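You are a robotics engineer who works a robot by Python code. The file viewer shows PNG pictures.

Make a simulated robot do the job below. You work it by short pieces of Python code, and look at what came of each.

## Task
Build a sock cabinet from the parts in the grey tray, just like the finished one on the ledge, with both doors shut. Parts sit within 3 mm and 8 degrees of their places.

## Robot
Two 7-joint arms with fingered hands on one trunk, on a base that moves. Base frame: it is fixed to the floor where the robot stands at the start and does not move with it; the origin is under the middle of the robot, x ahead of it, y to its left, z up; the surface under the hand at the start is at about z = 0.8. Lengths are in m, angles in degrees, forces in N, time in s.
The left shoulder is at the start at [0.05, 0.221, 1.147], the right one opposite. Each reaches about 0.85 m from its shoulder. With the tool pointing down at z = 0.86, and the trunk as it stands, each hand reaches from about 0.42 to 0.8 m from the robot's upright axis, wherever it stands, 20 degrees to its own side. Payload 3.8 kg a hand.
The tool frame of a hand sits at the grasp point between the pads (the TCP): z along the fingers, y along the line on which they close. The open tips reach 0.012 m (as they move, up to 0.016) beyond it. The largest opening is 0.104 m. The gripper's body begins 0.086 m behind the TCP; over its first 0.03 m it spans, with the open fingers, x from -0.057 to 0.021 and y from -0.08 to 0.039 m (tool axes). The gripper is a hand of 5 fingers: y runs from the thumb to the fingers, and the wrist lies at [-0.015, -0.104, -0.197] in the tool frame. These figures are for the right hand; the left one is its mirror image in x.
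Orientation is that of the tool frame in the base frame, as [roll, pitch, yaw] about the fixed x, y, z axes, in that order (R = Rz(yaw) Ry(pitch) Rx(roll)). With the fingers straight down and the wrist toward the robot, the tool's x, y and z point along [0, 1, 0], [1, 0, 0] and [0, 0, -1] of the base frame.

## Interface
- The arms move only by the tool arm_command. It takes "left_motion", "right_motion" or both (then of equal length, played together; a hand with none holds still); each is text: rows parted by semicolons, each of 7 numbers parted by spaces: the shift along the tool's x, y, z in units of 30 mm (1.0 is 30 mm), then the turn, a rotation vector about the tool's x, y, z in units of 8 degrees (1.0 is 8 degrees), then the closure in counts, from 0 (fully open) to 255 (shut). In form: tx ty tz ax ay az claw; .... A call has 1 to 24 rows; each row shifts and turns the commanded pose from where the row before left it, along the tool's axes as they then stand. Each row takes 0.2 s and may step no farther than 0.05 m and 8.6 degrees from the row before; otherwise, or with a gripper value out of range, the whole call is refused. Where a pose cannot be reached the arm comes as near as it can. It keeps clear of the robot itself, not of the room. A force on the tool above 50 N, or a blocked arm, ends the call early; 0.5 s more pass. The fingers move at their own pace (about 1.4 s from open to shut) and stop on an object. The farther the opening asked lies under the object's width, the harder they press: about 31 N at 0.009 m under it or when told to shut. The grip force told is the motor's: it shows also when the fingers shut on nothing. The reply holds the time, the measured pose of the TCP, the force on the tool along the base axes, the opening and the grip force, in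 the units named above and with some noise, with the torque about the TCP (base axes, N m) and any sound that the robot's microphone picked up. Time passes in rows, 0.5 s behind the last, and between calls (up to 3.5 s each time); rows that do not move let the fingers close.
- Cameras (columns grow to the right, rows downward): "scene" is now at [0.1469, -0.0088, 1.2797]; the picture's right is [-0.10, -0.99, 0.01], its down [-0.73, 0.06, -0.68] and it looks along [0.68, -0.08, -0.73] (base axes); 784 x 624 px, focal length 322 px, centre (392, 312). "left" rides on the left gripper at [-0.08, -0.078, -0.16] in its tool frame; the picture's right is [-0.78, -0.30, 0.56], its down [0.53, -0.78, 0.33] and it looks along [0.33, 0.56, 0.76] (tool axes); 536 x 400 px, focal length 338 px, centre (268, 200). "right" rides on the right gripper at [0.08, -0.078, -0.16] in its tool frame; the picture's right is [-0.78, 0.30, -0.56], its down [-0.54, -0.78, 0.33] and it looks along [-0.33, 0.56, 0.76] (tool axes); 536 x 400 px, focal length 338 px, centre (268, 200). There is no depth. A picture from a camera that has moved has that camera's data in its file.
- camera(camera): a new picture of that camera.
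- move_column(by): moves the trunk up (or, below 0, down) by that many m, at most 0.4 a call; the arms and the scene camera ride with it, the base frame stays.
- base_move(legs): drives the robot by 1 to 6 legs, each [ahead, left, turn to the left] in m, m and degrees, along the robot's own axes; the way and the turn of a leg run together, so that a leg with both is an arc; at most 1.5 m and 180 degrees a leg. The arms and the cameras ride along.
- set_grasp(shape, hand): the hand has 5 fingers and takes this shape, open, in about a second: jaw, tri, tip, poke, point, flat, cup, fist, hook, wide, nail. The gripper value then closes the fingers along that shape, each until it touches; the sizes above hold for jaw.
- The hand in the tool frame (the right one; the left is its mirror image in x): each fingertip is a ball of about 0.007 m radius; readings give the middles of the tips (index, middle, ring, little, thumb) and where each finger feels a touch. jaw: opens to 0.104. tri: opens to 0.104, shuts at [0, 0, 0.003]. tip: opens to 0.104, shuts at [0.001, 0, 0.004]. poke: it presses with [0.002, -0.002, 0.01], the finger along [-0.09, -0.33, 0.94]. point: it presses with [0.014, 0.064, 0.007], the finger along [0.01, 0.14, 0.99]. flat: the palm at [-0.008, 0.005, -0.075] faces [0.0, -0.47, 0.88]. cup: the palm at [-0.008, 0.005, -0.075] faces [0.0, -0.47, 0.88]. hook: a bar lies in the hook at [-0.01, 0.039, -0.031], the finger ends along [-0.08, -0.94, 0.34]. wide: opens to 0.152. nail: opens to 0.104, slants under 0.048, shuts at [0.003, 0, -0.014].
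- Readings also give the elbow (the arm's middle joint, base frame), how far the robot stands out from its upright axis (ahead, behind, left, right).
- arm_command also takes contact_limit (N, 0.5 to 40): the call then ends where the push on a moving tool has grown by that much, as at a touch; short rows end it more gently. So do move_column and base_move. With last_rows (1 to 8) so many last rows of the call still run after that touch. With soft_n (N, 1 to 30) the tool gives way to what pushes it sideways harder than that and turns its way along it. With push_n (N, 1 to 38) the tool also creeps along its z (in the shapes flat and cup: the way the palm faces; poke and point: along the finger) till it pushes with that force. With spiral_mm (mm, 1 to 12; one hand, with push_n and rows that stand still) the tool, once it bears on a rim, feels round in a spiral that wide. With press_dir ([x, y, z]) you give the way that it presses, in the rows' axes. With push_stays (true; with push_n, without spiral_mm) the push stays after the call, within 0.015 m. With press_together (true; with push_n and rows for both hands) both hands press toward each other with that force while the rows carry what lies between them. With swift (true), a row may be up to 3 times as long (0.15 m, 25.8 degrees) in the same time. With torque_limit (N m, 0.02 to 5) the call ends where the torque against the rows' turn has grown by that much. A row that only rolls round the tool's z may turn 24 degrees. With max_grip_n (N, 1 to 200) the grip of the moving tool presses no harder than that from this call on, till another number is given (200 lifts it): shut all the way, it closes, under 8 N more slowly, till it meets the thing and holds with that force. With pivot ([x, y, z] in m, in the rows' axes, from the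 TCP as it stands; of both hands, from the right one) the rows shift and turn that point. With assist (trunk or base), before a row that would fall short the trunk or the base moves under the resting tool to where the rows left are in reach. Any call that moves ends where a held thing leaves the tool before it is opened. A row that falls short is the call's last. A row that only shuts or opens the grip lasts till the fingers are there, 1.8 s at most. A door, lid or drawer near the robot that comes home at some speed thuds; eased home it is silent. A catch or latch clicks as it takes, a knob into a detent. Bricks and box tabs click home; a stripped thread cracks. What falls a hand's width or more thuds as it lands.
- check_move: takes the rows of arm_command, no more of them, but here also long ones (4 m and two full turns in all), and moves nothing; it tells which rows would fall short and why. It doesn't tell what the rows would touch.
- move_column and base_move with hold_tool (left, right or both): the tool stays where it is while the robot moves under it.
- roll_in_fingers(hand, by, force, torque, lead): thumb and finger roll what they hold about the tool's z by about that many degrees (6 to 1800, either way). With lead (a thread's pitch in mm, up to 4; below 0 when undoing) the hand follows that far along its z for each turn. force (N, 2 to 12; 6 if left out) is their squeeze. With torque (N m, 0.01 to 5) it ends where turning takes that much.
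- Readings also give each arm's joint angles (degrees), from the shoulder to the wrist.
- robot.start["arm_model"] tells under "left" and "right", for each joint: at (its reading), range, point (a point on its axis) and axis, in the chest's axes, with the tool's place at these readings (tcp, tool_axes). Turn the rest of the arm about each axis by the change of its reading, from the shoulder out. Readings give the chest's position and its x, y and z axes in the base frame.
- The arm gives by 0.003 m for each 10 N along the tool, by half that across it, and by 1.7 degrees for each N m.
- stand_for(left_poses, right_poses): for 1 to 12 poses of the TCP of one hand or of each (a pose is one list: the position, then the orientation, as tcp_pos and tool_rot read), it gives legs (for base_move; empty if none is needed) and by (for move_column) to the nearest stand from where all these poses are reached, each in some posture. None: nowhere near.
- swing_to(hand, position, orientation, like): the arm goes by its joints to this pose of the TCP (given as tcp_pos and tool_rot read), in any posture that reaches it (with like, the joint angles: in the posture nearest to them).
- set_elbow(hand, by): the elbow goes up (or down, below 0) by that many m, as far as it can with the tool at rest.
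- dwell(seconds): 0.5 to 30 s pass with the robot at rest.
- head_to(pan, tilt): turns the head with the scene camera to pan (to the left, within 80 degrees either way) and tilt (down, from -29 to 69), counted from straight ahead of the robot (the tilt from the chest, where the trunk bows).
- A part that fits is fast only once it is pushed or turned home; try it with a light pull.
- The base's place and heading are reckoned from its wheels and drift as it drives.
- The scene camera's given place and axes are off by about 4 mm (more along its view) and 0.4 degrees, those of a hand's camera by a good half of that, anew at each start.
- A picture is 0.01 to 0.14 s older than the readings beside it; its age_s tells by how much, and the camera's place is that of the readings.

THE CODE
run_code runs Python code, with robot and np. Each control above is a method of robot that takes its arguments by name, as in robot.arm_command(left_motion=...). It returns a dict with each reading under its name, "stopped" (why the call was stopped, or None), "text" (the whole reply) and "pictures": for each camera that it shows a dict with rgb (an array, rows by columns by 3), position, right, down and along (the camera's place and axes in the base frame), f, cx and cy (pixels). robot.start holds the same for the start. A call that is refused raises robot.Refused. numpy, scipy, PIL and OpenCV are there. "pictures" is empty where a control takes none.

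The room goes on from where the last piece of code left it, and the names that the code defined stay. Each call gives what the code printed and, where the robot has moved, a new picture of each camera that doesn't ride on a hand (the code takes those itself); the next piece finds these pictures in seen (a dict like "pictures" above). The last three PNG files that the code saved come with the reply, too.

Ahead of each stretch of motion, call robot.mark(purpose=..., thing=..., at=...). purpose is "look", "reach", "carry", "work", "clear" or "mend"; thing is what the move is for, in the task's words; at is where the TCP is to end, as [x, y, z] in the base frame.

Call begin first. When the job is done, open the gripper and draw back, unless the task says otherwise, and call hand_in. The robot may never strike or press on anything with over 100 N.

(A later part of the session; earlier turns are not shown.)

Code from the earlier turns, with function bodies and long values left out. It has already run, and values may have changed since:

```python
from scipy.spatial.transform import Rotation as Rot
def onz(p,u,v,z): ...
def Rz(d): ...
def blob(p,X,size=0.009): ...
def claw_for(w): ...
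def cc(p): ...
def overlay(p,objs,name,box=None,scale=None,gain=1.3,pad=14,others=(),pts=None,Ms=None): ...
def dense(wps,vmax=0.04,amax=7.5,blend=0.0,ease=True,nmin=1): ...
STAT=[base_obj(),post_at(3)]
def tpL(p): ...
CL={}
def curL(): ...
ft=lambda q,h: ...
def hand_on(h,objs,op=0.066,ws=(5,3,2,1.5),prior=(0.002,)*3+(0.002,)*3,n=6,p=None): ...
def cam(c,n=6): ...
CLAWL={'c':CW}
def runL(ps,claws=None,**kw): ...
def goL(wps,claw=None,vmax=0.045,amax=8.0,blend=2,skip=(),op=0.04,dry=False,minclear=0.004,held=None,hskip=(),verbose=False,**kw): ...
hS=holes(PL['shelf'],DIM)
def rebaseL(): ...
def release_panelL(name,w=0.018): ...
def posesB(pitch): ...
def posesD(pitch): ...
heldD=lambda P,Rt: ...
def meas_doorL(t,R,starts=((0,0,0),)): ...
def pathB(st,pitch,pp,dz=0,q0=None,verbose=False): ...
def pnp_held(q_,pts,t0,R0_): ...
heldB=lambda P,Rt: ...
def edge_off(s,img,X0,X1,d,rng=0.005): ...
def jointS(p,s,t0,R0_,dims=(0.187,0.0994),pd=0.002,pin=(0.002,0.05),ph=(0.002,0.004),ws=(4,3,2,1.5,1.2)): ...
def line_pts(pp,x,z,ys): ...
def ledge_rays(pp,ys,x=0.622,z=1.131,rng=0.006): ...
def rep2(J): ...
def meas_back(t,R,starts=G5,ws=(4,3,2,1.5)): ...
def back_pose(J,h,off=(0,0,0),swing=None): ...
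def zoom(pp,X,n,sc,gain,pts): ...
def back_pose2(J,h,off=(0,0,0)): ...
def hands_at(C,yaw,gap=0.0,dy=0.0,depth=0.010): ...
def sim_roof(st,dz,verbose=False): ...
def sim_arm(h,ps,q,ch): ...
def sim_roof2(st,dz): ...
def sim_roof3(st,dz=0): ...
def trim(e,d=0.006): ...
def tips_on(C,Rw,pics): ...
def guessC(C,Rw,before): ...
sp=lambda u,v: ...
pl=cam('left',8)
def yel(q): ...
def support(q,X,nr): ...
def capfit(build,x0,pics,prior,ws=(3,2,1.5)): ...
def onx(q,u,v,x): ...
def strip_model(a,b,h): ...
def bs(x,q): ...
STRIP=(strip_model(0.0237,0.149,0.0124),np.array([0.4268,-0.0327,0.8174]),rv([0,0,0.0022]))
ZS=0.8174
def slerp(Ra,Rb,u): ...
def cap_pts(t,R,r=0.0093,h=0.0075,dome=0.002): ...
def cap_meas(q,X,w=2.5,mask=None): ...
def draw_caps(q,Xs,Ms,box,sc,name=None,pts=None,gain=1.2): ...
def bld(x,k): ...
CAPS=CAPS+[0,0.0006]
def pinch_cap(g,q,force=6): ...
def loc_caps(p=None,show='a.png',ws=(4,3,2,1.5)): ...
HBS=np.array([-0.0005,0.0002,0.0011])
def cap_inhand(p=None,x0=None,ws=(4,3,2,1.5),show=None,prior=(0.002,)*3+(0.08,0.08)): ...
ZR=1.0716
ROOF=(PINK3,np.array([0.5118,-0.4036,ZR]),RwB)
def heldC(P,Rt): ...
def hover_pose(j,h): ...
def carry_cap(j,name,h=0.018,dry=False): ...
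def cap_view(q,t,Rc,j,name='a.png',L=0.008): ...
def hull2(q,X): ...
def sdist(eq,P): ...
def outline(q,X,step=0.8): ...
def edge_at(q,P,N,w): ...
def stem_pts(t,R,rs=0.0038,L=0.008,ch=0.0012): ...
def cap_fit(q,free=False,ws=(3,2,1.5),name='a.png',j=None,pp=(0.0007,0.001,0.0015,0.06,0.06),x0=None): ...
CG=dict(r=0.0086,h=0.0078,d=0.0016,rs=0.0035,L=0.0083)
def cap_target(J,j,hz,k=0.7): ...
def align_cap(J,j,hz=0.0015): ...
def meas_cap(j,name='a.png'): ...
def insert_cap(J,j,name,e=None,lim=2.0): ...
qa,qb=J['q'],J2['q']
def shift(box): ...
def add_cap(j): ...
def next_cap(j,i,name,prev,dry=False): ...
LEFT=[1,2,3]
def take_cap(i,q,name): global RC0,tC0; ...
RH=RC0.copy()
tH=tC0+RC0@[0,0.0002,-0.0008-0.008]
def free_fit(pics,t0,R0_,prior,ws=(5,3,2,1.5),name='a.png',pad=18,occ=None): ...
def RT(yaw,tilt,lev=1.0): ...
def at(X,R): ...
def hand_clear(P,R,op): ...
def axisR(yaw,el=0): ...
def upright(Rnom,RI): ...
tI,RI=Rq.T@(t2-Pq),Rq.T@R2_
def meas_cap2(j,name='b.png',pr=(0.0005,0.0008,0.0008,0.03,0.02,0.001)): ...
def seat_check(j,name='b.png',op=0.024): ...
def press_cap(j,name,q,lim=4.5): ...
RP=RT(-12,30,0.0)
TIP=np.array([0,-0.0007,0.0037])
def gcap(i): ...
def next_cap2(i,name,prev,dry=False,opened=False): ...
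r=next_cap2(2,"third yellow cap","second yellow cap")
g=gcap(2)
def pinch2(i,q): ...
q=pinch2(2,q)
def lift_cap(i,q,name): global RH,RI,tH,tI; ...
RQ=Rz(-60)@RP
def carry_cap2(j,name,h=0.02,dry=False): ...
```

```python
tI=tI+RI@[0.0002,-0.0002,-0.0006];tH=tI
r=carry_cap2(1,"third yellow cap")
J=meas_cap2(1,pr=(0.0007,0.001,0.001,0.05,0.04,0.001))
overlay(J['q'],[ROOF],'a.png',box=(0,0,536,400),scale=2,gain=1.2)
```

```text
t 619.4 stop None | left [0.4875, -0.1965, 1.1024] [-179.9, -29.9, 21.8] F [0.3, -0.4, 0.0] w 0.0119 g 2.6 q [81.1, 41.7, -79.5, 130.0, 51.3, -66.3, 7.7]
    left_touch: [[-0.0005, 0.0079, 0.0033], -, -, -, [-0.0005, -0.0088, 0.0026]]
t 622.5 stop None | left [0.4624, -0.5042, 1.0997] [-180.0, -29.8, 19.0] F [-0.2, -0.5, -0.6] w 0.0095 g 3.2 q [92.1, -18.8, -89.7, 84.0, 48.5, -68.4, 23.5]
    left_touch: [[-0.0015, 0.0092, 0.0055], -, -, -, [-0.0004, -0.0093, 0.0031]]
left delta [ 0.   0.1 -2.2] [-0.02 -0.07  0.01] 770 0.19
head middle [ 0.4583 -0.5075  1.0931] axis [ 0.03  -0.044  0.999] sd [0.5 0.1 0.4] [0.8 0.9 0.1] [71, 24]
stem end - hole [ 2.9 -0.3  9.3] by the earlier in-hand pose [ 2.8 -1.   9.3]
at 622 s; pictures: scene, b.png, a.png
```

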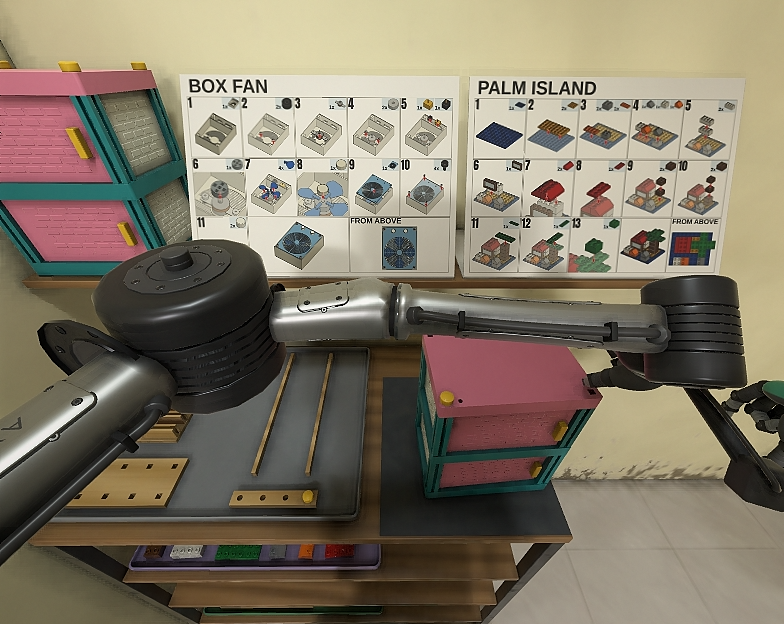

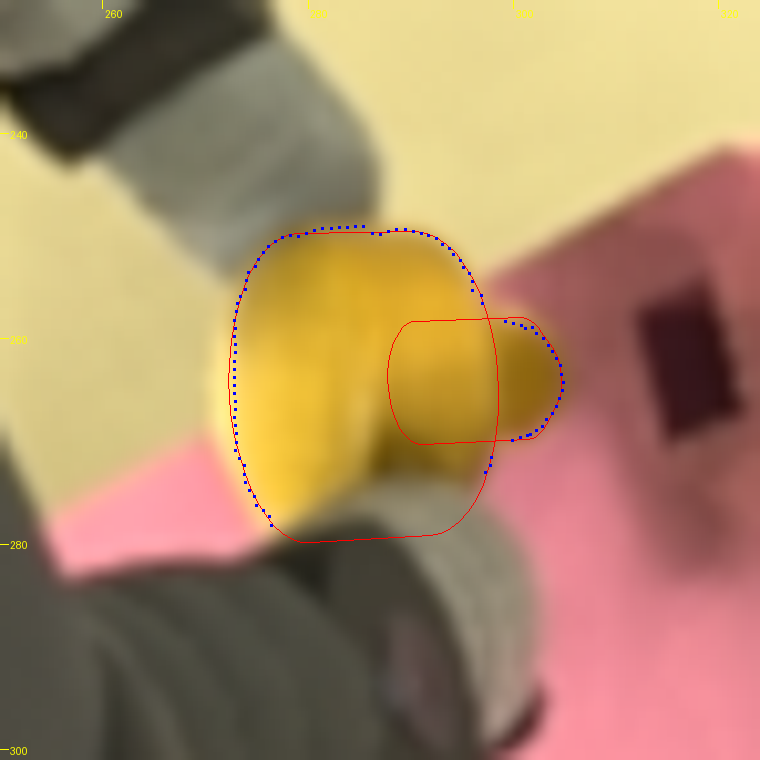

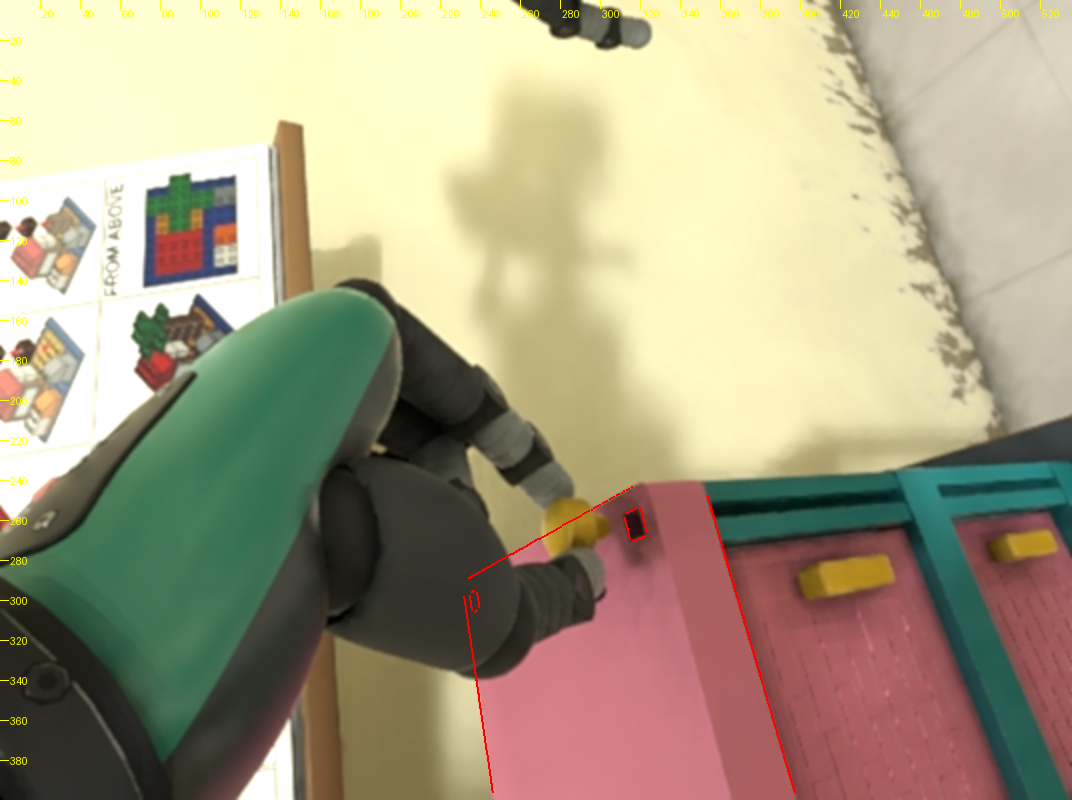

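```python
pL=cam('left',16)
for objs in ([ROOF],[ROOF]+STAT[9:18],STAT):
    q=hand_on('left',objs,op=0.016,p=pL,ws=(6,4,2,1.5),prior=(0.003,)*3+(0.002,)*3);print(q['tool'][0]+q['tool'][1]@(J['t']-J['R'][:,2]*CG['L'])-np.r_[hS[1][:2],ZR])
J['q']=q;tI,RI=J['t'],J['R']
r=align_cap(J,1,hz=0.002)
def meas_cap2(j,name='b.png',pr=(0.0005,0.0008,0.0008,0.03,0.02,0.001)):
    q=hand_on('left',STAT,op=0.016,n=14,ws=(6,4,2,1.5),prior=(0.003,)*3+(0.002,)*3);q['cocc']=[(290,289,17)];Pq,Rq=q['tool']
    t2,R2_=free_fit([q],Pq+Rq@tI,Rq@RI,pr,name=name,ws=(3,2,1.5));e=t2-R2_[:,2]*CG['L']-np.r_[hS[j][:2],ZR];e0=Pq+Rq@(tI-RI[:,2]*CG['L'])-np.r_[hS[j][:2],ZR]
    print('stem end - hole',(e*1000).round(1),'by the earlier in-hand pose',(e0*1000).round(1));return dict(q=q,t=Rq.T@(t2-Pq),R=Rq.T@R2_,e=e,e0=e0)
J=meas_cap2(1)
```

```text
left delta [ 0.   0.  -2.2] [-0.02 -0.    0.02] 193 0.11
[ 0.0028 -0.0004  0.0093]
left delta [ 0.1  0.1 -2.3] [-0.02 -0.06  0.02] 769 0.18
[ 0.0029 -0.0003  0.0092]
left delta [ 0.1  0.1 -2.3] [ 0.09 -0.06  0.05] 1010 0.26
[ 0.0029 -0.0003  0.0092]
t 623.4 stop None | left [0.4597, -0.5031, 1.0912] [177.6, -30.6, 20.2] F [-0.1, 0.9, -0.1] w 0.0095 g 2.9 q [91.2, -17.4, -91.1, 86.9, 44.9, -67.4, 26.8]
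    left_touch: [[-0.001, 0.0086, 0.0046], -, -, -, [-0.0008, -0.0092, 0.0022]]
left delta [-0.   1.  -1.1] [ 0.05 -0.04  0.04] 1007 0.22
head middle [ 0.4557 -0.5064  1.0855] axis [ 0.011 -0.023  1.   ] sd [0.4 0.1 0.3] [0.8 0.8 0.1] [72, 24]
stem end - hole [0.6 0.4 1.6] by the earlier in-hand pose [0.8 0.6 1.7]
at 623 s; pictures: scene, b.png
```

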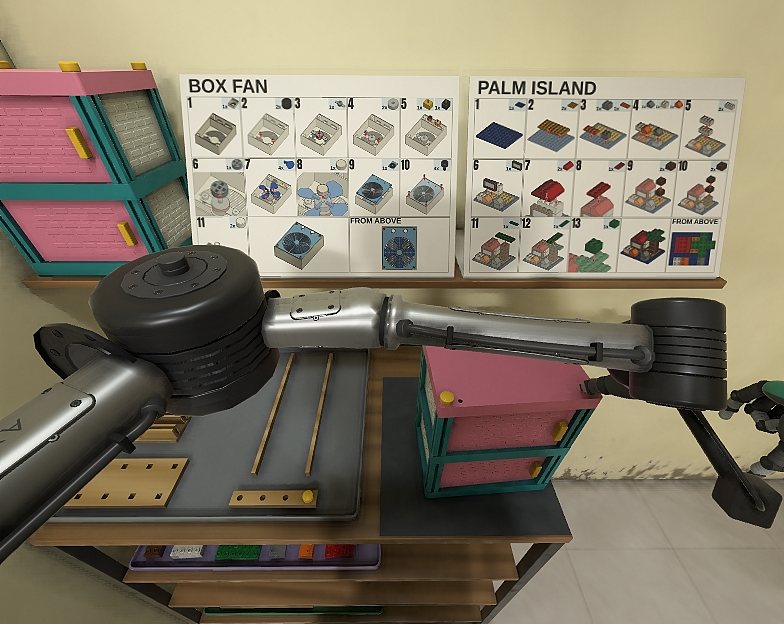

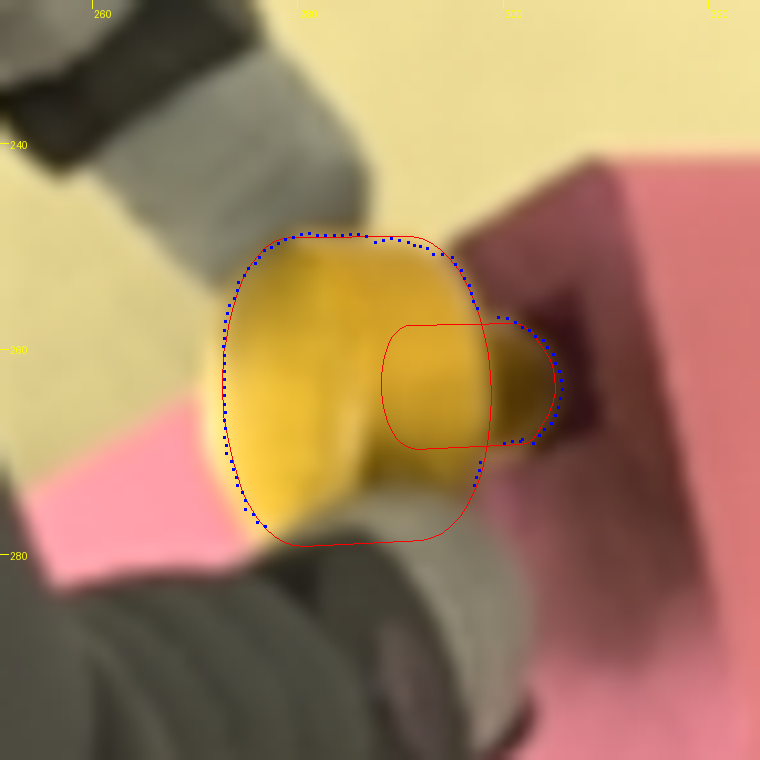

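```python
tI,RI=J['t'],J['R']
r=insert_cap(J,1,"third yellow cap",e=(J['e']+J['e0'])/2,lim=1.5);J=meas_cap2(1)
```

```text
t 625.1 stop stopped in row 6 (left hand): the force on the tool changed by as much as was asked; the commanded pose now lies on the row's line, as far along as the tool got | left [0.4579, -0.5029, 1.0856] [177.7, -30.5, 20.2] F [1.0, -1.1, 0.4] w 0.0093 g 3.5 q [90.5, -17.6, -91.7, 86.8, 44.2, -67.2, 27.2]
    left_touch: [[-0.0013, 0.009, 0.0047], -, -, -, [-0.0022, -0.0102, 0.0052]]
above home mm 3.6
left delta [ 0.8 -0.1 -0. ] [ 0.04 -0.03  0.05] 1008 0.24
head middle [ 0.454  -0.5073  1.0798] axis [-0.009 -0.016  1.   ] sd [0.4 0.1 0.3] [0.9 0.8 0.1] [73, 2]
stem end - hole [-1.  -0.4 -4.1] by the earlier in-hand pose [-1.  -0.3 -4.1]
at 625 s; pictures: scene, b.png
```

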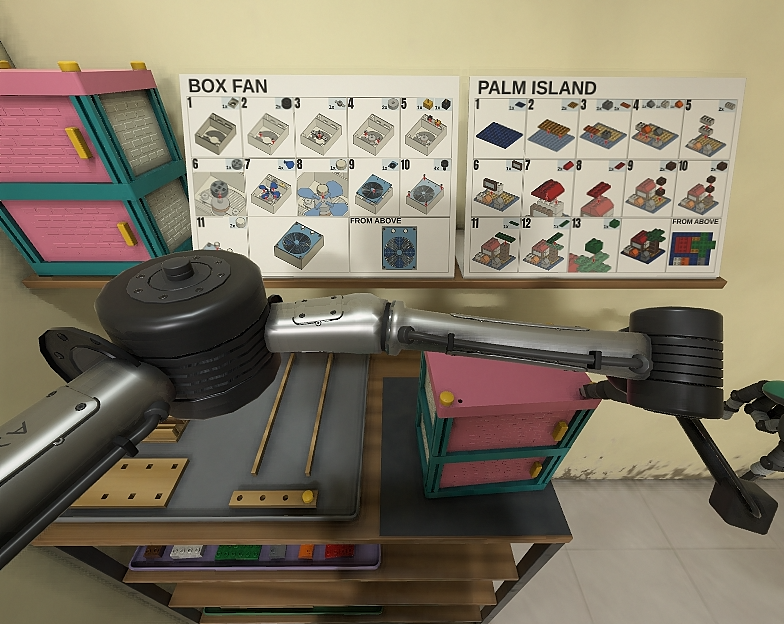

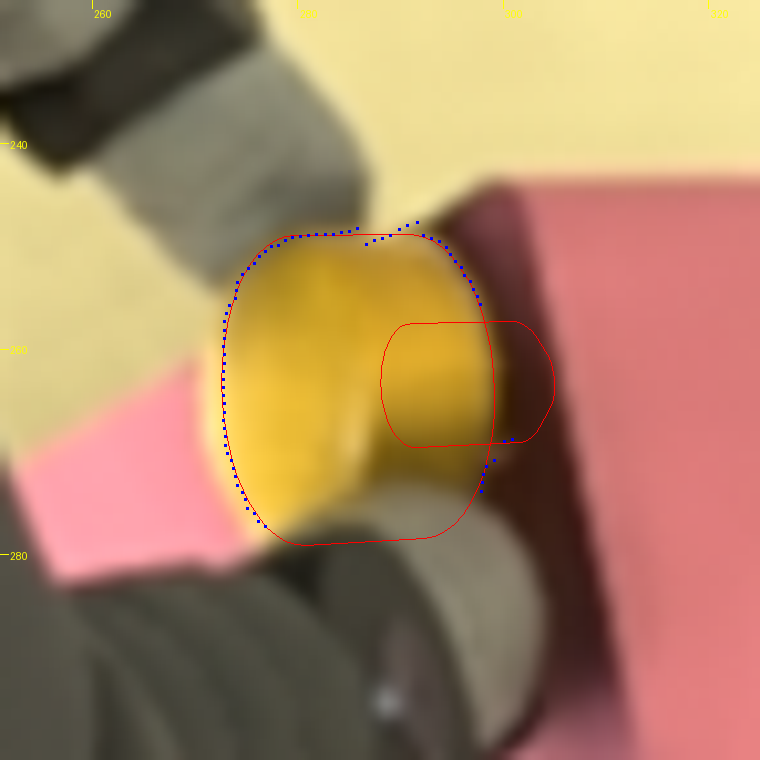

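```python
r=runL([curL()]*3,claw_for(0.022))
def seat_check(j,name='b.png',op=0.024):
    q=hand_on('left',STAT,op=op,n=12,ws=(6,4,2,1.5),prior=(0.003,)*3+(0.002,)*3);q['cocc']=[(292,296,17)]
    t2,R2_=free_fit([q],np.r_[hS[j][:2],ZR+0.0015],np.eye(3),(0.0004,0.0004,0.003,0.02,0.02,0.001),name=name,ws=(5,3,2,1.5));print('underside above roof mm',round((t2[2]-ZR)*1000,1));return q,t2
q,t2=seat_check(1,'a.png')
if t2[2]-ZR<0.002 and 'snap' not in r['text']:
    r=press_cap(1,"third yellow cap",q);q,t2=seat_check(1,op=0.008)
```

```text
t 627.0 stop None | left [0.4576, -0.5024, 1.0855] [177.6, -30.5, 20.2] F [0.4, 0.9, 0.9] w 0.025 g 0.1 q [90.5, -17.5, -91.7, 86.9, 44.1, -67.2, 27.2]
    left_mean force: [0.1, -0.09, 0.76] | left_touch: [-, -, -, -, [-0.0027, -0.025, 0.0115]]
left delta [-0.   1.2 -0.5] [ 0.08 -0.05  0.09] 1024 0.24
head middle [ 0.4548 -0.5063  1.078 ] axis [-0.034 -0.005  0.999] sd [0.4 0.1 0.2] [0.8 0.8 0.1] [96, 0]
underside above roof mm 2.4
at 627 s; pictures: scene, a.png
```

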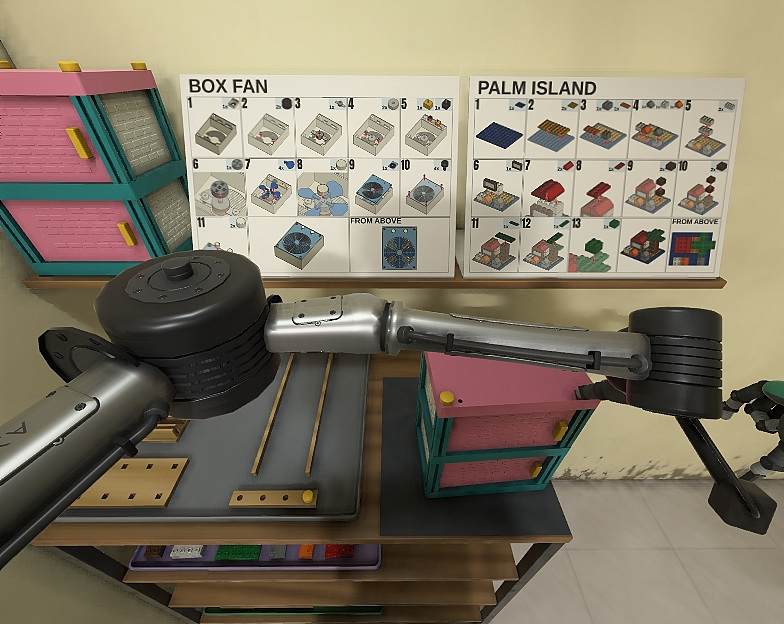

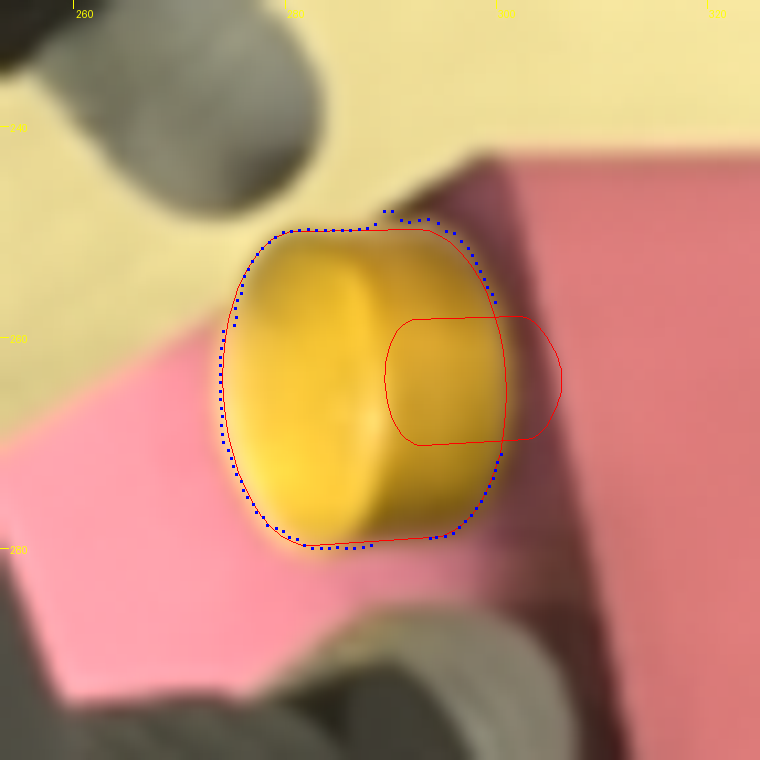

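```python
def press_cap(j,name,q,lim=5,proud=0.001):
    Pq,Rq=q['tool'];CL['p'],CL['R']=Pq.copy(),Rq.copy();Pt=np.r_[hS[j][:2],ZR+0.0195+proud]-Rq@TIP
    robot.mark(purpose="work",thing="press the %s home"%name,at=[float(v) for v in Pt-[0,0,0.005]])
    c=claw_for(0.005)
    r=runL([(Pq+[0,0,0.005],Rq),(Pt-[0,0,0.001],Rq),(Pt,Rq),(Pt,Rq)],[CLAWL['c'],CLAWL['c'],c,c])
    r=runL([(Pt-[0,0,z],Rq) for z in (0.002,0.004,0.006,0.008,0.010,0.012)],c,contact_limit=lim);return r
r=press_cap(1,"third yellow cap",q,proud=0.0024);q,t2=seat_check(1,op=0.008)
overlay(q,STAT[9:],'a.png',box=(220,200,536,400),scale=4,gain=1.4)
```

```text
t 628.3 stop None | left [0.4584, -0.5033, 1.0967] [177.7, -30.5, 20.2] F [-0.1, -0.2, 0.1] w 0.0075 g 0.0 q [91.2, -17.6, -90.4, 86.7, 45.2, -67.9, 26.2]
t 630.2 stop stopped in row 6 (left hand): the force on the tool changed by as much as was asked; the commanded pose now lies on the row's line, as far along as the tool got | left [0.4589, -0.5045, 1.0893] [177.6, -30.6, 20.1] F [0.7, -1.1, 2.1] w 0.0052 g 0.0 q [90.6, -17.6, -91.0, 86.6, 44.5, -67.5, 26.5]
    left_touch: [[-0.004, 0.0055, 0.0084], -, -, -, [-0.0034, -0.0079, 0.008]] | heard: snap
left delta [-0.3 -0.6 -1.5] [ 0.05 -0.05  0.08] 978 0.23
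head middle [ 0.4551 -0.507   1.0756] axis [0.019 0.006 1.   ] sd [0.4 0.1 0.3] [0.9 0.8 0.1] [72, 0]
underside above roof mm 0.0
at 630 s; pictures: scene, b.png, a.png
```

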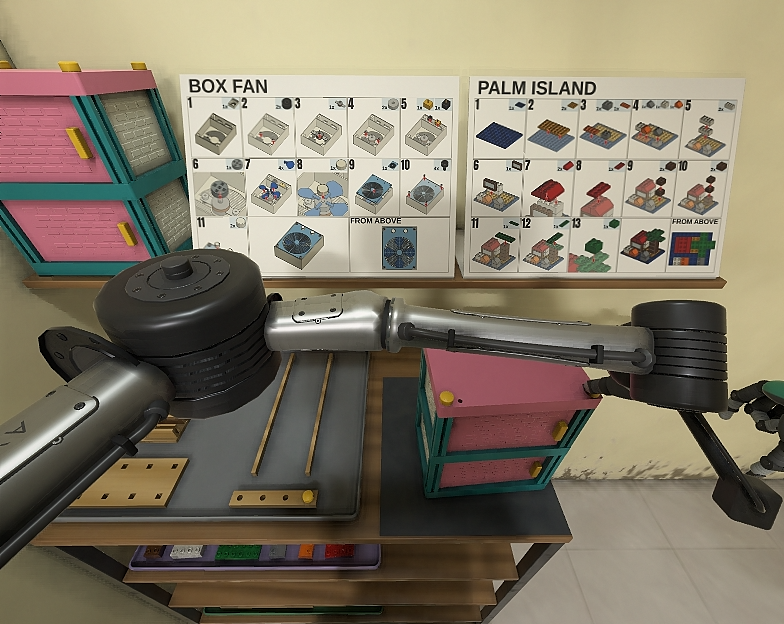

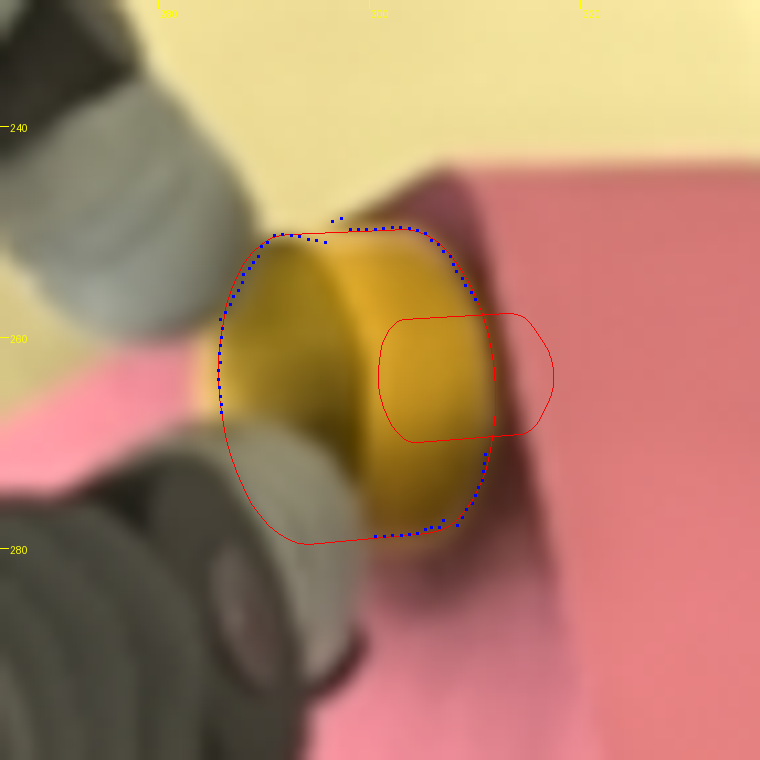

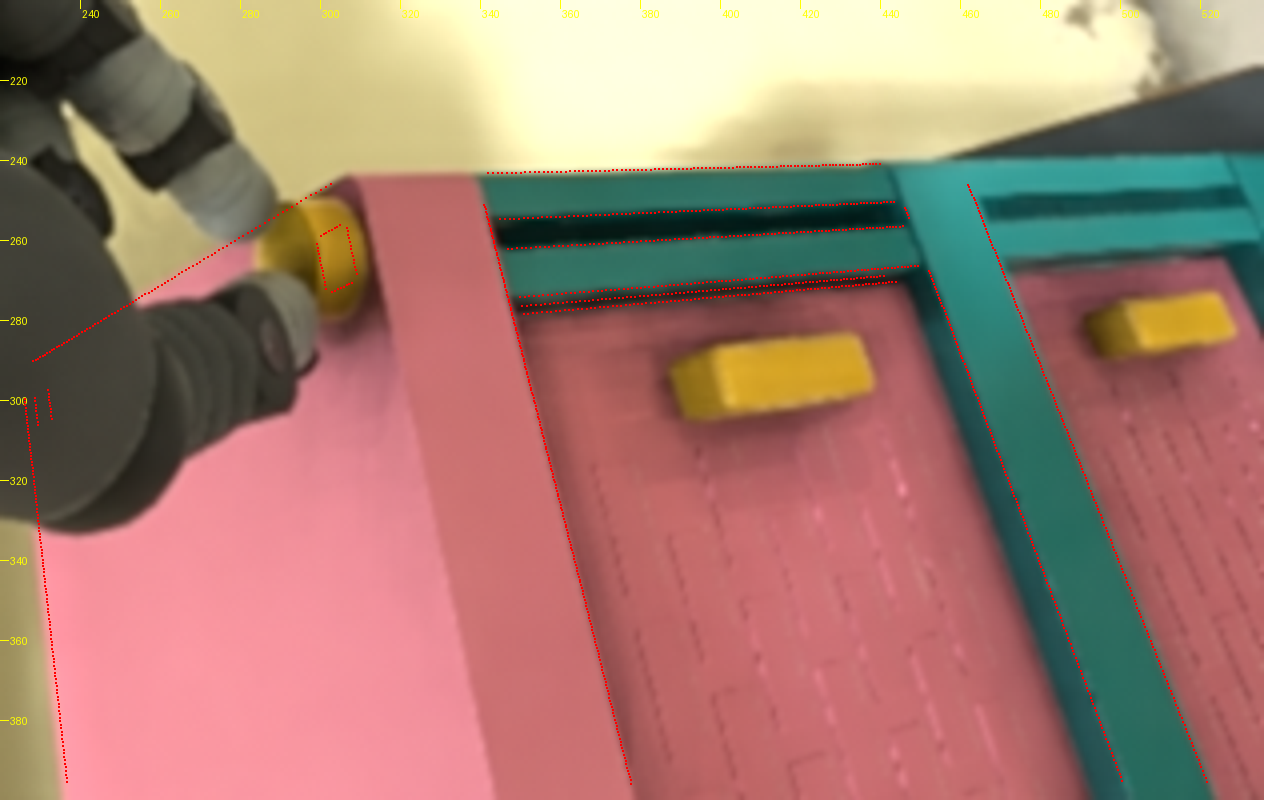

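```python
add_cap(1);qFR=seat_check(1,name=None,op=0.008)[0]
ps=next_cap2(3,"fourth yellow cap","third yellow cap",dry=True)
```

```text
left delta [-0.3 -0.6 -1.5] [ 0.04 -0.05  0.08] 979 0.23
head middle [ 0.4551 -0.507   1.0756] axis [0.019 0.007 1.   ] sd [0.4 0.1 0.3] [0.9 0.8 0.1] [72, 0]
underside above roof mm 0.0
20 ({'runners': 0.021, 'post1_1': 0.04, 'peg1_1': 0.032, 'sideR1': 0.043, 'door1': 0.043, 'roof': 0.019, 'cap0': 0.034, 'cap1': 0.011}, 'err', np.float64(0.0), 'margin', 6, array([  60.,   35., -107.,  118.,    5.,  -92.,   70.])) every row is in reach ({'runners': 0.009, 'tray_rim': 0.044}, 'err', np.float64(0.0), 'margin', 25, array([  58.,   34., -108.,  115.,    4.,  -90.,   72.]))
at 630 s; pictures: scene
```

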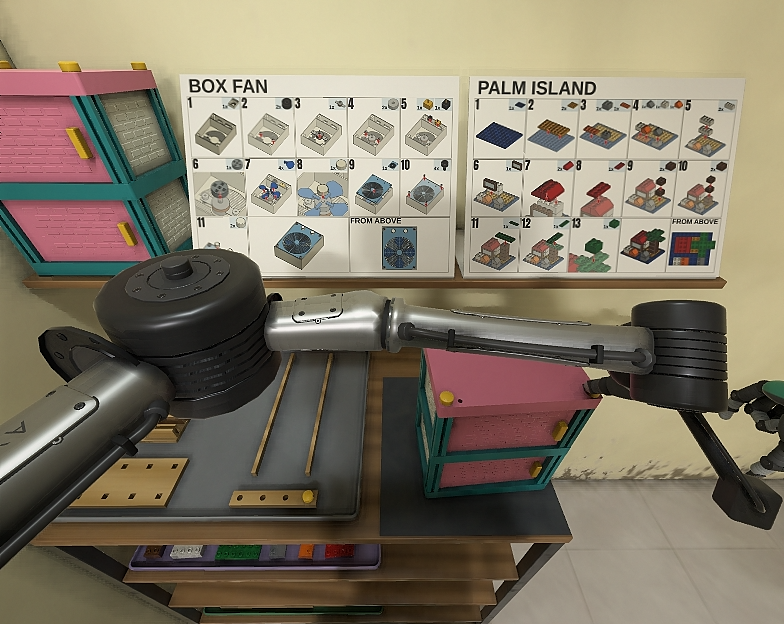

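```python
r=next_cap2(3,"fourth yellow cap","third yellow cap");g=gcap(3);print(LEFT)
pL=cam('left',12);q=loc_caps(pL,ws=(7,4,3,2,1.5),show='b.png');print(q['tool'][0]-g,np.degrees(Rot.from_matrix(RP.T@q['tool'][1]).as_rotvec()),r['left_grip_width'])
q2=hand_on('left',[STRIP],op=0.026,p=pL,ws=(4,3,2,1.5),prior=(0.002,)*3+(0.001,)*3);print(q2['tool'][0]-g)
overlay(q,[STRIP],'a.png',box=(100,80,480,400),scale=3,gain=1.1)
```

```text
20 ({'runners': 0.021, 'post1_1': 0.04, 'peg1_1': 0.032, 'sideR1': 0.043, 'door1': 0.043, 'roof': 0.019, 'cap0': 0.034, 'cap1': 0.011}, 'err', np.float64(0.0), 'margin', 6, array([  60.,   35., -107.,  118.,    5.,  -92.,   70.])) every row is in reach ({'runners': 0.009, 'tray_rim': 0.044}, 'err', np.float64(0.0), 'margin', 25, array([  58.,   34., -108.,  115.,    4.,  -90.,   72.]))
t 634.6 stop None | left [0.4308, -0.0893, 0.8442] [-179.9, -30.3, 78.2] F [0.3, -0.1, -0.3] w 0.0264 g 0.0 q [58.7, 35.5, -105.9, 117.8, 4.7, -91.9, 69.4]
[3]
caps delta [-0.9  0.7  1.6] [0.5 0.6 0.6] [36]
[0.0011 0.0015 0.0186] [0.0976 0.1107 0.2137] 0.0264
left delta [-0.7  0.3  0.8] [0.   0.   0.01] 167 0.08
[0.0013 0.0011 0.0177]
at 635 s; pictures: scene, b.png, a.png
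```

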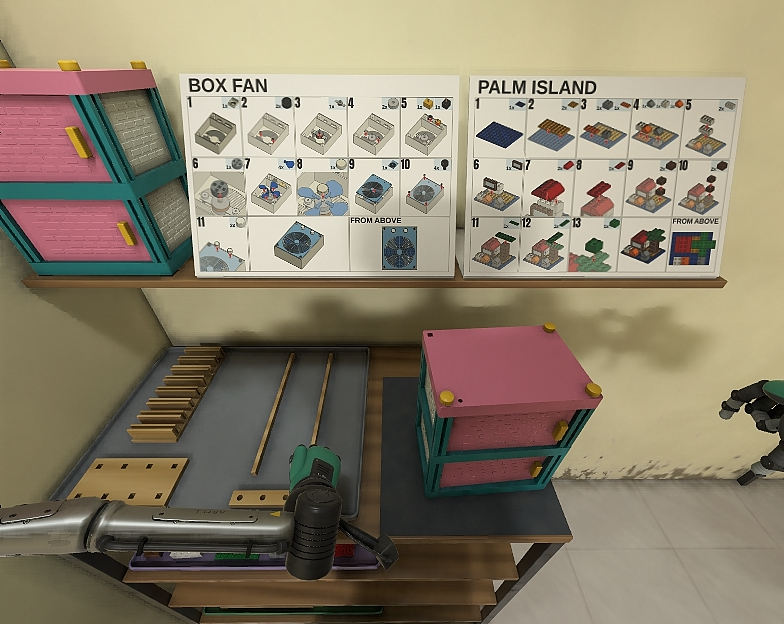

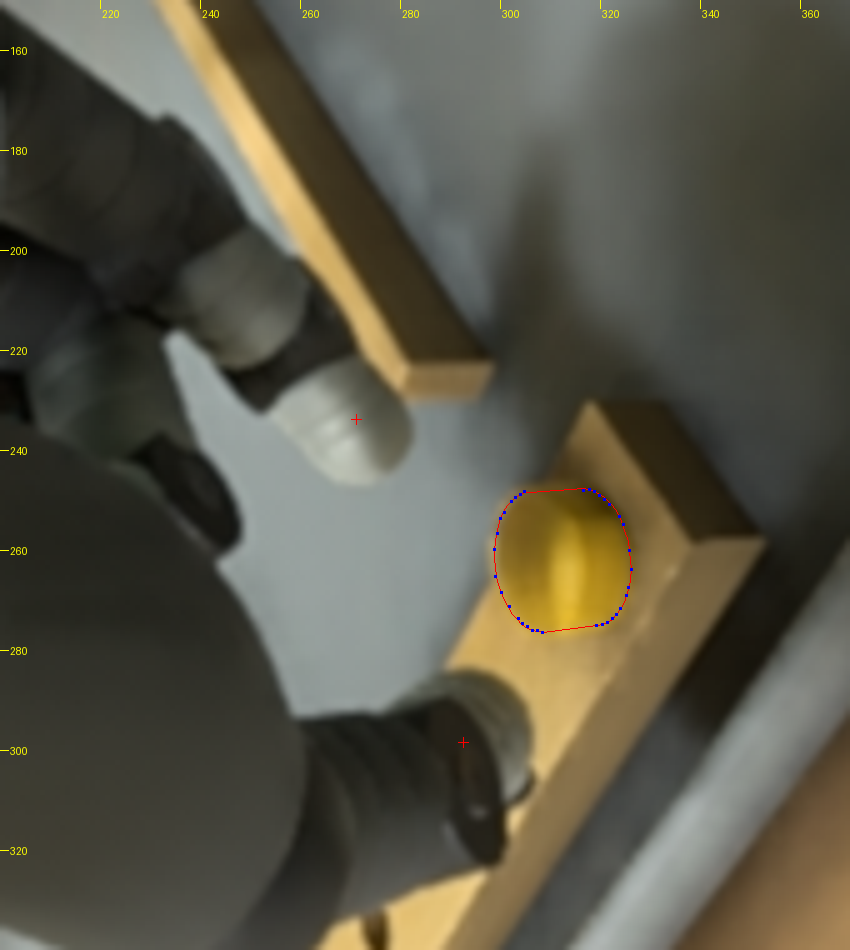

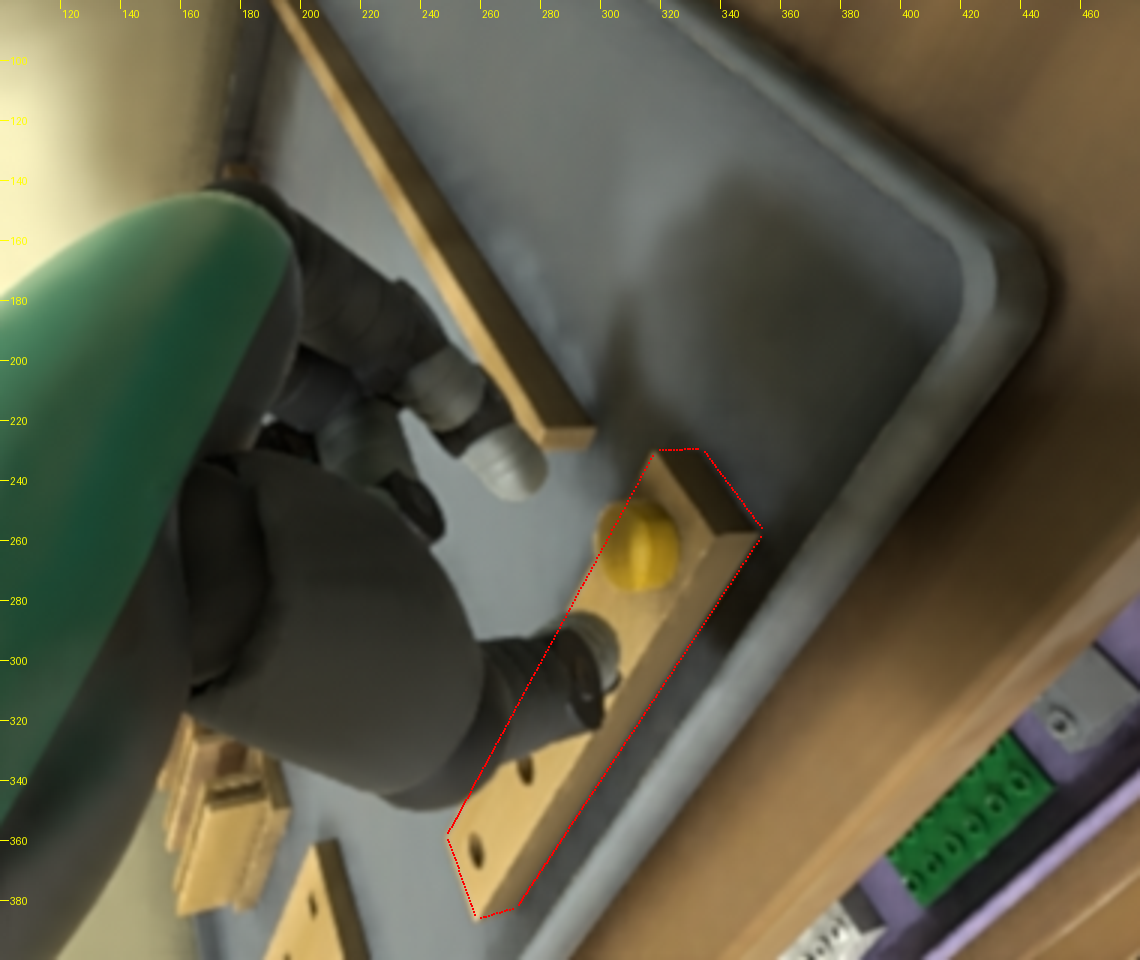

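```python
q=pinch2(3,q)
lift_cap(3,q,"fourth yellow cap")
ps=carry_cap2(2,"fourth yellow cap",dry=True)
```

```text
t 636.0 stop None | left [0.4286, -0.0887, 0.8256] [-179.9, -30.3, 78.2] F [0.9, 0.7, -0.1] w 0.0264 g 0.0 q [57.8, 34.1, -107.6, 114.9, 3.4, -90.3, 71.1]
caps delta [-1.2  0.1  0.9] [0.5 0.6 0.5] [34]
at grasp [-0.7 -0.2  0.3]
t 637.2 stop None | left [0.4294, -0.0899, 0.8258] [179.9, -29.7, 78.8] F [0.7, -1.1, 1.0] w 0.0143 g 3.1 q [57.6, 34.2, -107.3, 114.7, 3.6, -90.1, 71.5]
    left_mean force: [0.16, -0.18, 0.43] | left_touch: [[-0.0009, 0.0088, 0.0049], -, -, -, [0.0001, -0.0098, 0.0029]]
[[-0.0011, 0.0131, 0.0036], [0.0089, -0.0036, -0.05], [0.0249, -0.0071, -0.0575], [0.0361, -0.008, -0.0645], [0.0001, -0.0154, 0.0033]]
caps delta [-0.4  0.   1.2] [0.5 0.6 0.5] [26]
pinched [ 0.4 -0.3 -0.2] [[ 13.7  -4.1   5.5]
 [-14.    2.6   6.4]]
t 638.2 stop None | left [0.4297, -0.0901, 0.8335] [179.9, -29.7, 78.8] F [0.5, -0.3, -0.2] w 0.0138 g 3.2 q [58.0, 34.6, -106.8, 116.1, 4.0, -90.9, 71.0]
    left_touch: [[-0.0009, 0.0076, 0.004], -, -, -, [-0.0001, -0.01, 0.0031]]
[[-0.0001, 0.0126, 0.0039], [0.0084, -0.0028, -0.0529], [0.0252, -0.0064, -0.0608], [0.0356, -0.0063, -0.067], [0.0001, -0.0154, 0.0033]]
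head middle [ 0.4268 -0.0927  0.8292] axis [0.004 0.01  1.   ] sd [0.4 0.4 0.3] [1.  0.9 0.1] [57, 19]
in-hand change [ 0.3 -0.4 -0.3]
rows 19 {'ledge': 0.025, 'runners': 0.019, 'peg2_1': 0.028, 'roof': 0.013} ('err', np.float64(0.0), 'margin', 10, array([ 94.,  19., -91., 102.,  58., -55.,   6.])) held {'peg2_1': 0.019, 'roof': 0.007} every row is in reach
at 638 s; pictures: scene, b.png
```

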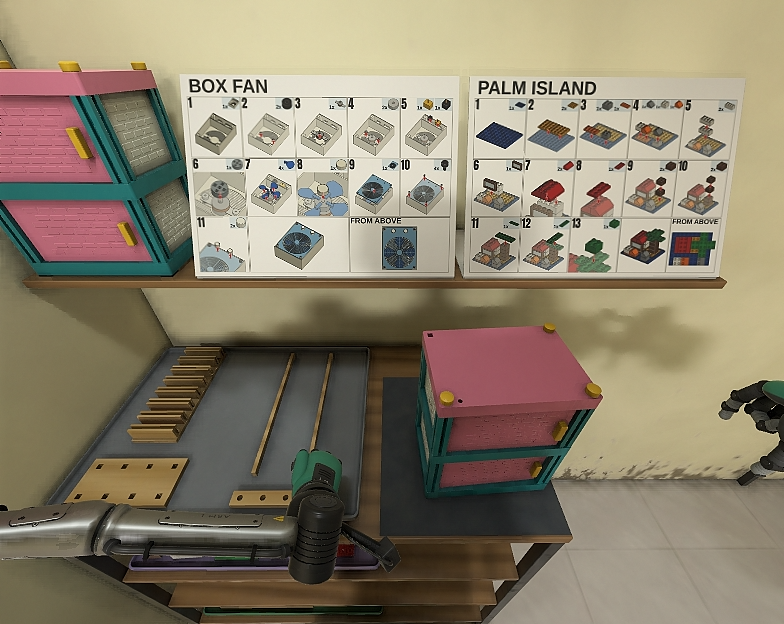

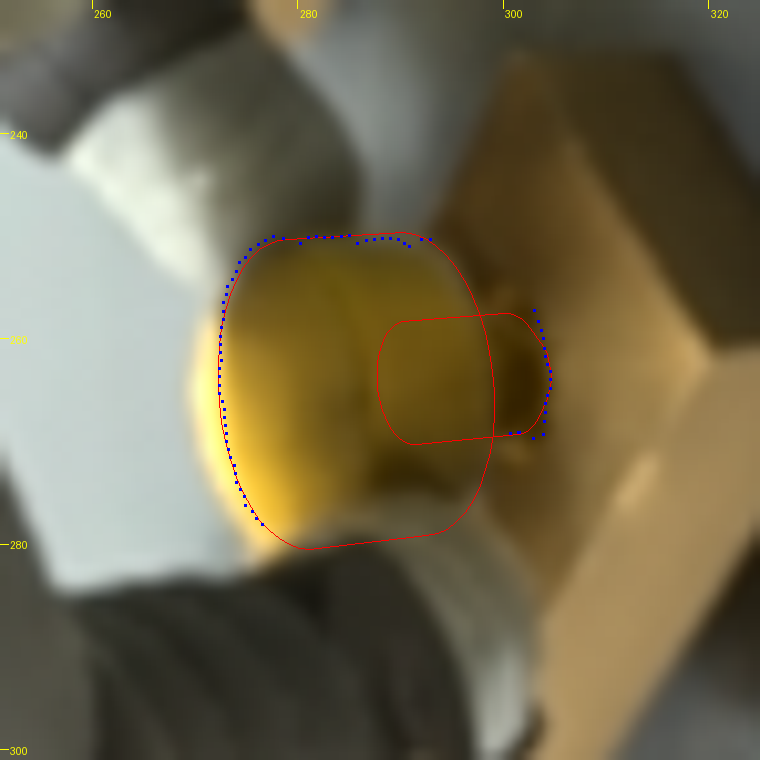

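```python
tI=tI+RI@[0.0002,-0.0002,-0.0004];tH=tI
r=carry_cap2(2,"fourth yellow cap")
J=meas_cap2(2,pr=(0.0007,0.001,0.001,0.05,0.04,0.001))
overlay(J['q'],[ROOF],'a.png',box=(0,0,536,400),scale=2,gain=1.2)
```

```text
t 642.5 stop None | left [0.571, -0.2982, 1.0978] [179.9, -30.3, 18.5] F [0.5, -0.1, -0.3] w 0.0145 g 2.5 q [93.3, 19.0, -91.4, 102.3, 57.0, -54.8, 6.6]
    left_touch: [[-0.0008, 0.0083, 0.0036], -, -, -, [0.0, -0.0088, 0.0031]]
left delta [ 1.5  0.1 -2.1] [ 0.07 -0.01 -0.1 ] 778 0.32
head middle [ 0.5691 -0.3035  1.092 ] axis [ 0.015 -0.009  1.   ] sd [0.5 0.1 0.4] [0.7 0.8 0.1] [72, 24]
stem end - hole [ 0.3 -2.8  8.1] by the earlier in-hand pose [ 0.1 -2.5  8.2]
at 642 s; pictures: scene, b.png, a.png
```

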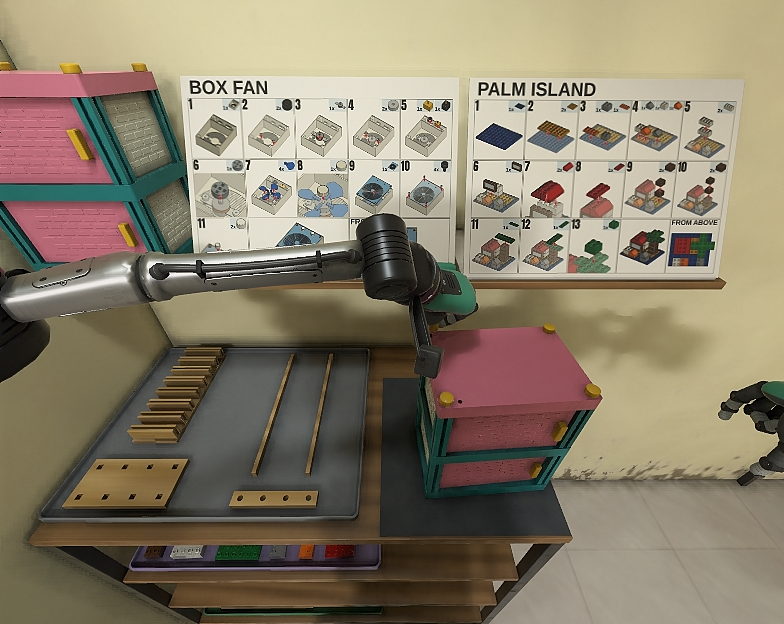

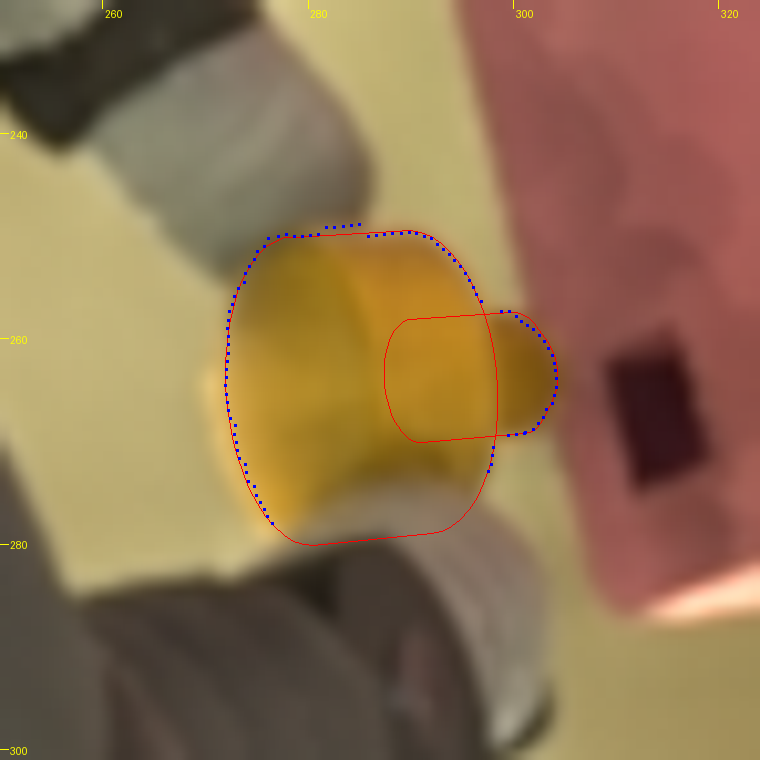

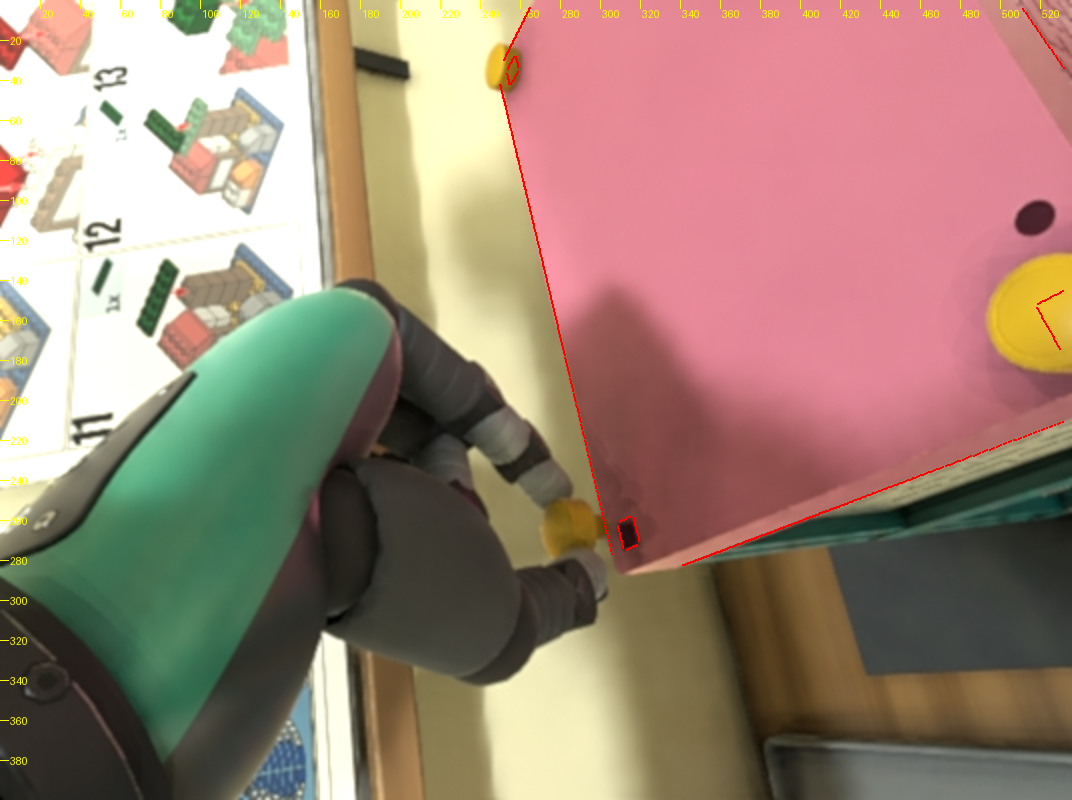

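```python
def pin_err(q):
    X=np.r_[hS[4][:2],ZR];b=blob(q,X,0.0055);return None if b is None else ((onz(q,*b,ZR)-X)*1000).round(1)
q=J['q'];print('pin',pin_err(q),'earlier',pin_err(qa),'hole',((onz(q,*blob(q,np.r_[hS[2][:2],ZR]),ZR)-np.r_[hS[2][:2],ZR])*1000).round(1))
pL=cam('left',16)
for objs in ([ROOF],STAT):
    q=hand_on('left',objs,op=0.016,p=pL,ws=(6,4,2,1.5),prior=(0.003,)*3+(0.002,)*3);print(q['tool'][0]+q['tool'][1]@(J['t']-J['R'][:,2]*CG['L'])-np.r_[hS[2][:2],ZR],pin_err(q))
```

```text
pin None earlier [1.4 4.2 0. ] hole [0.4 0.4 0. ]
left delta [ 1.6 -0.  -2.3] [-0.   -0.03 -0.15] 367 0.26
[ 0.0004 -0.003   0.0079] None
left delta [ 1.5  0.1 -2.1] [ 0.07 -0.01 -0.1 ] 776 0.32
[ 0.0003 -0.0028  0.0081] None
at 642 s; pictures: none, as the robot has not moved
```

```python
def dark_c(q,box,thr=0.55):
    a=np.asarray(q['rgb'])[box[1]:box[3],box[0]:box[2]].sum(2);bg=np.percentile(a,85);mn=np.percentile(a,3);m=np.clip(((bg-a)/(bg-mn)-0.3)/0.4,0,1)
    yy,xx=np.mgrid[box[1]:box[3],box[0]:box[2]];return (m*xx).sum()/m.sum()+0.5,(m*yy).sum()/m.sum()+0.5
uv=dark_c(q,(502,95,533,122));print(uv,(onz(q,*uv,ZR)-np.r_[hS[4][:2],ZR])*1000)
# the same hole in the picture taken right after the roof was set
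q0=hand_on('left',[ROOF],op=0.072,p=pl);uv0=dark_c(q0,(410,331,434,355));print(uv0,(onz(q0,*uv0,ZR)-np.r_[hS[4][:2],ZR])*1000)
```

```text
(np.float64(517.5871770308393), np.float64(109.21009476028462)) [0.1871 0.5074 0.    ]
left delta [ 0.2  0.6 -2. ] [-0.1   0.03 -0.02] 550 0.21
(np.float64(422.55690282983966), np.float64(343.10256702267634)) [-0.0997  0.3612  0.    ]
at 642 s; pictures: none, as the robot has not moved
```

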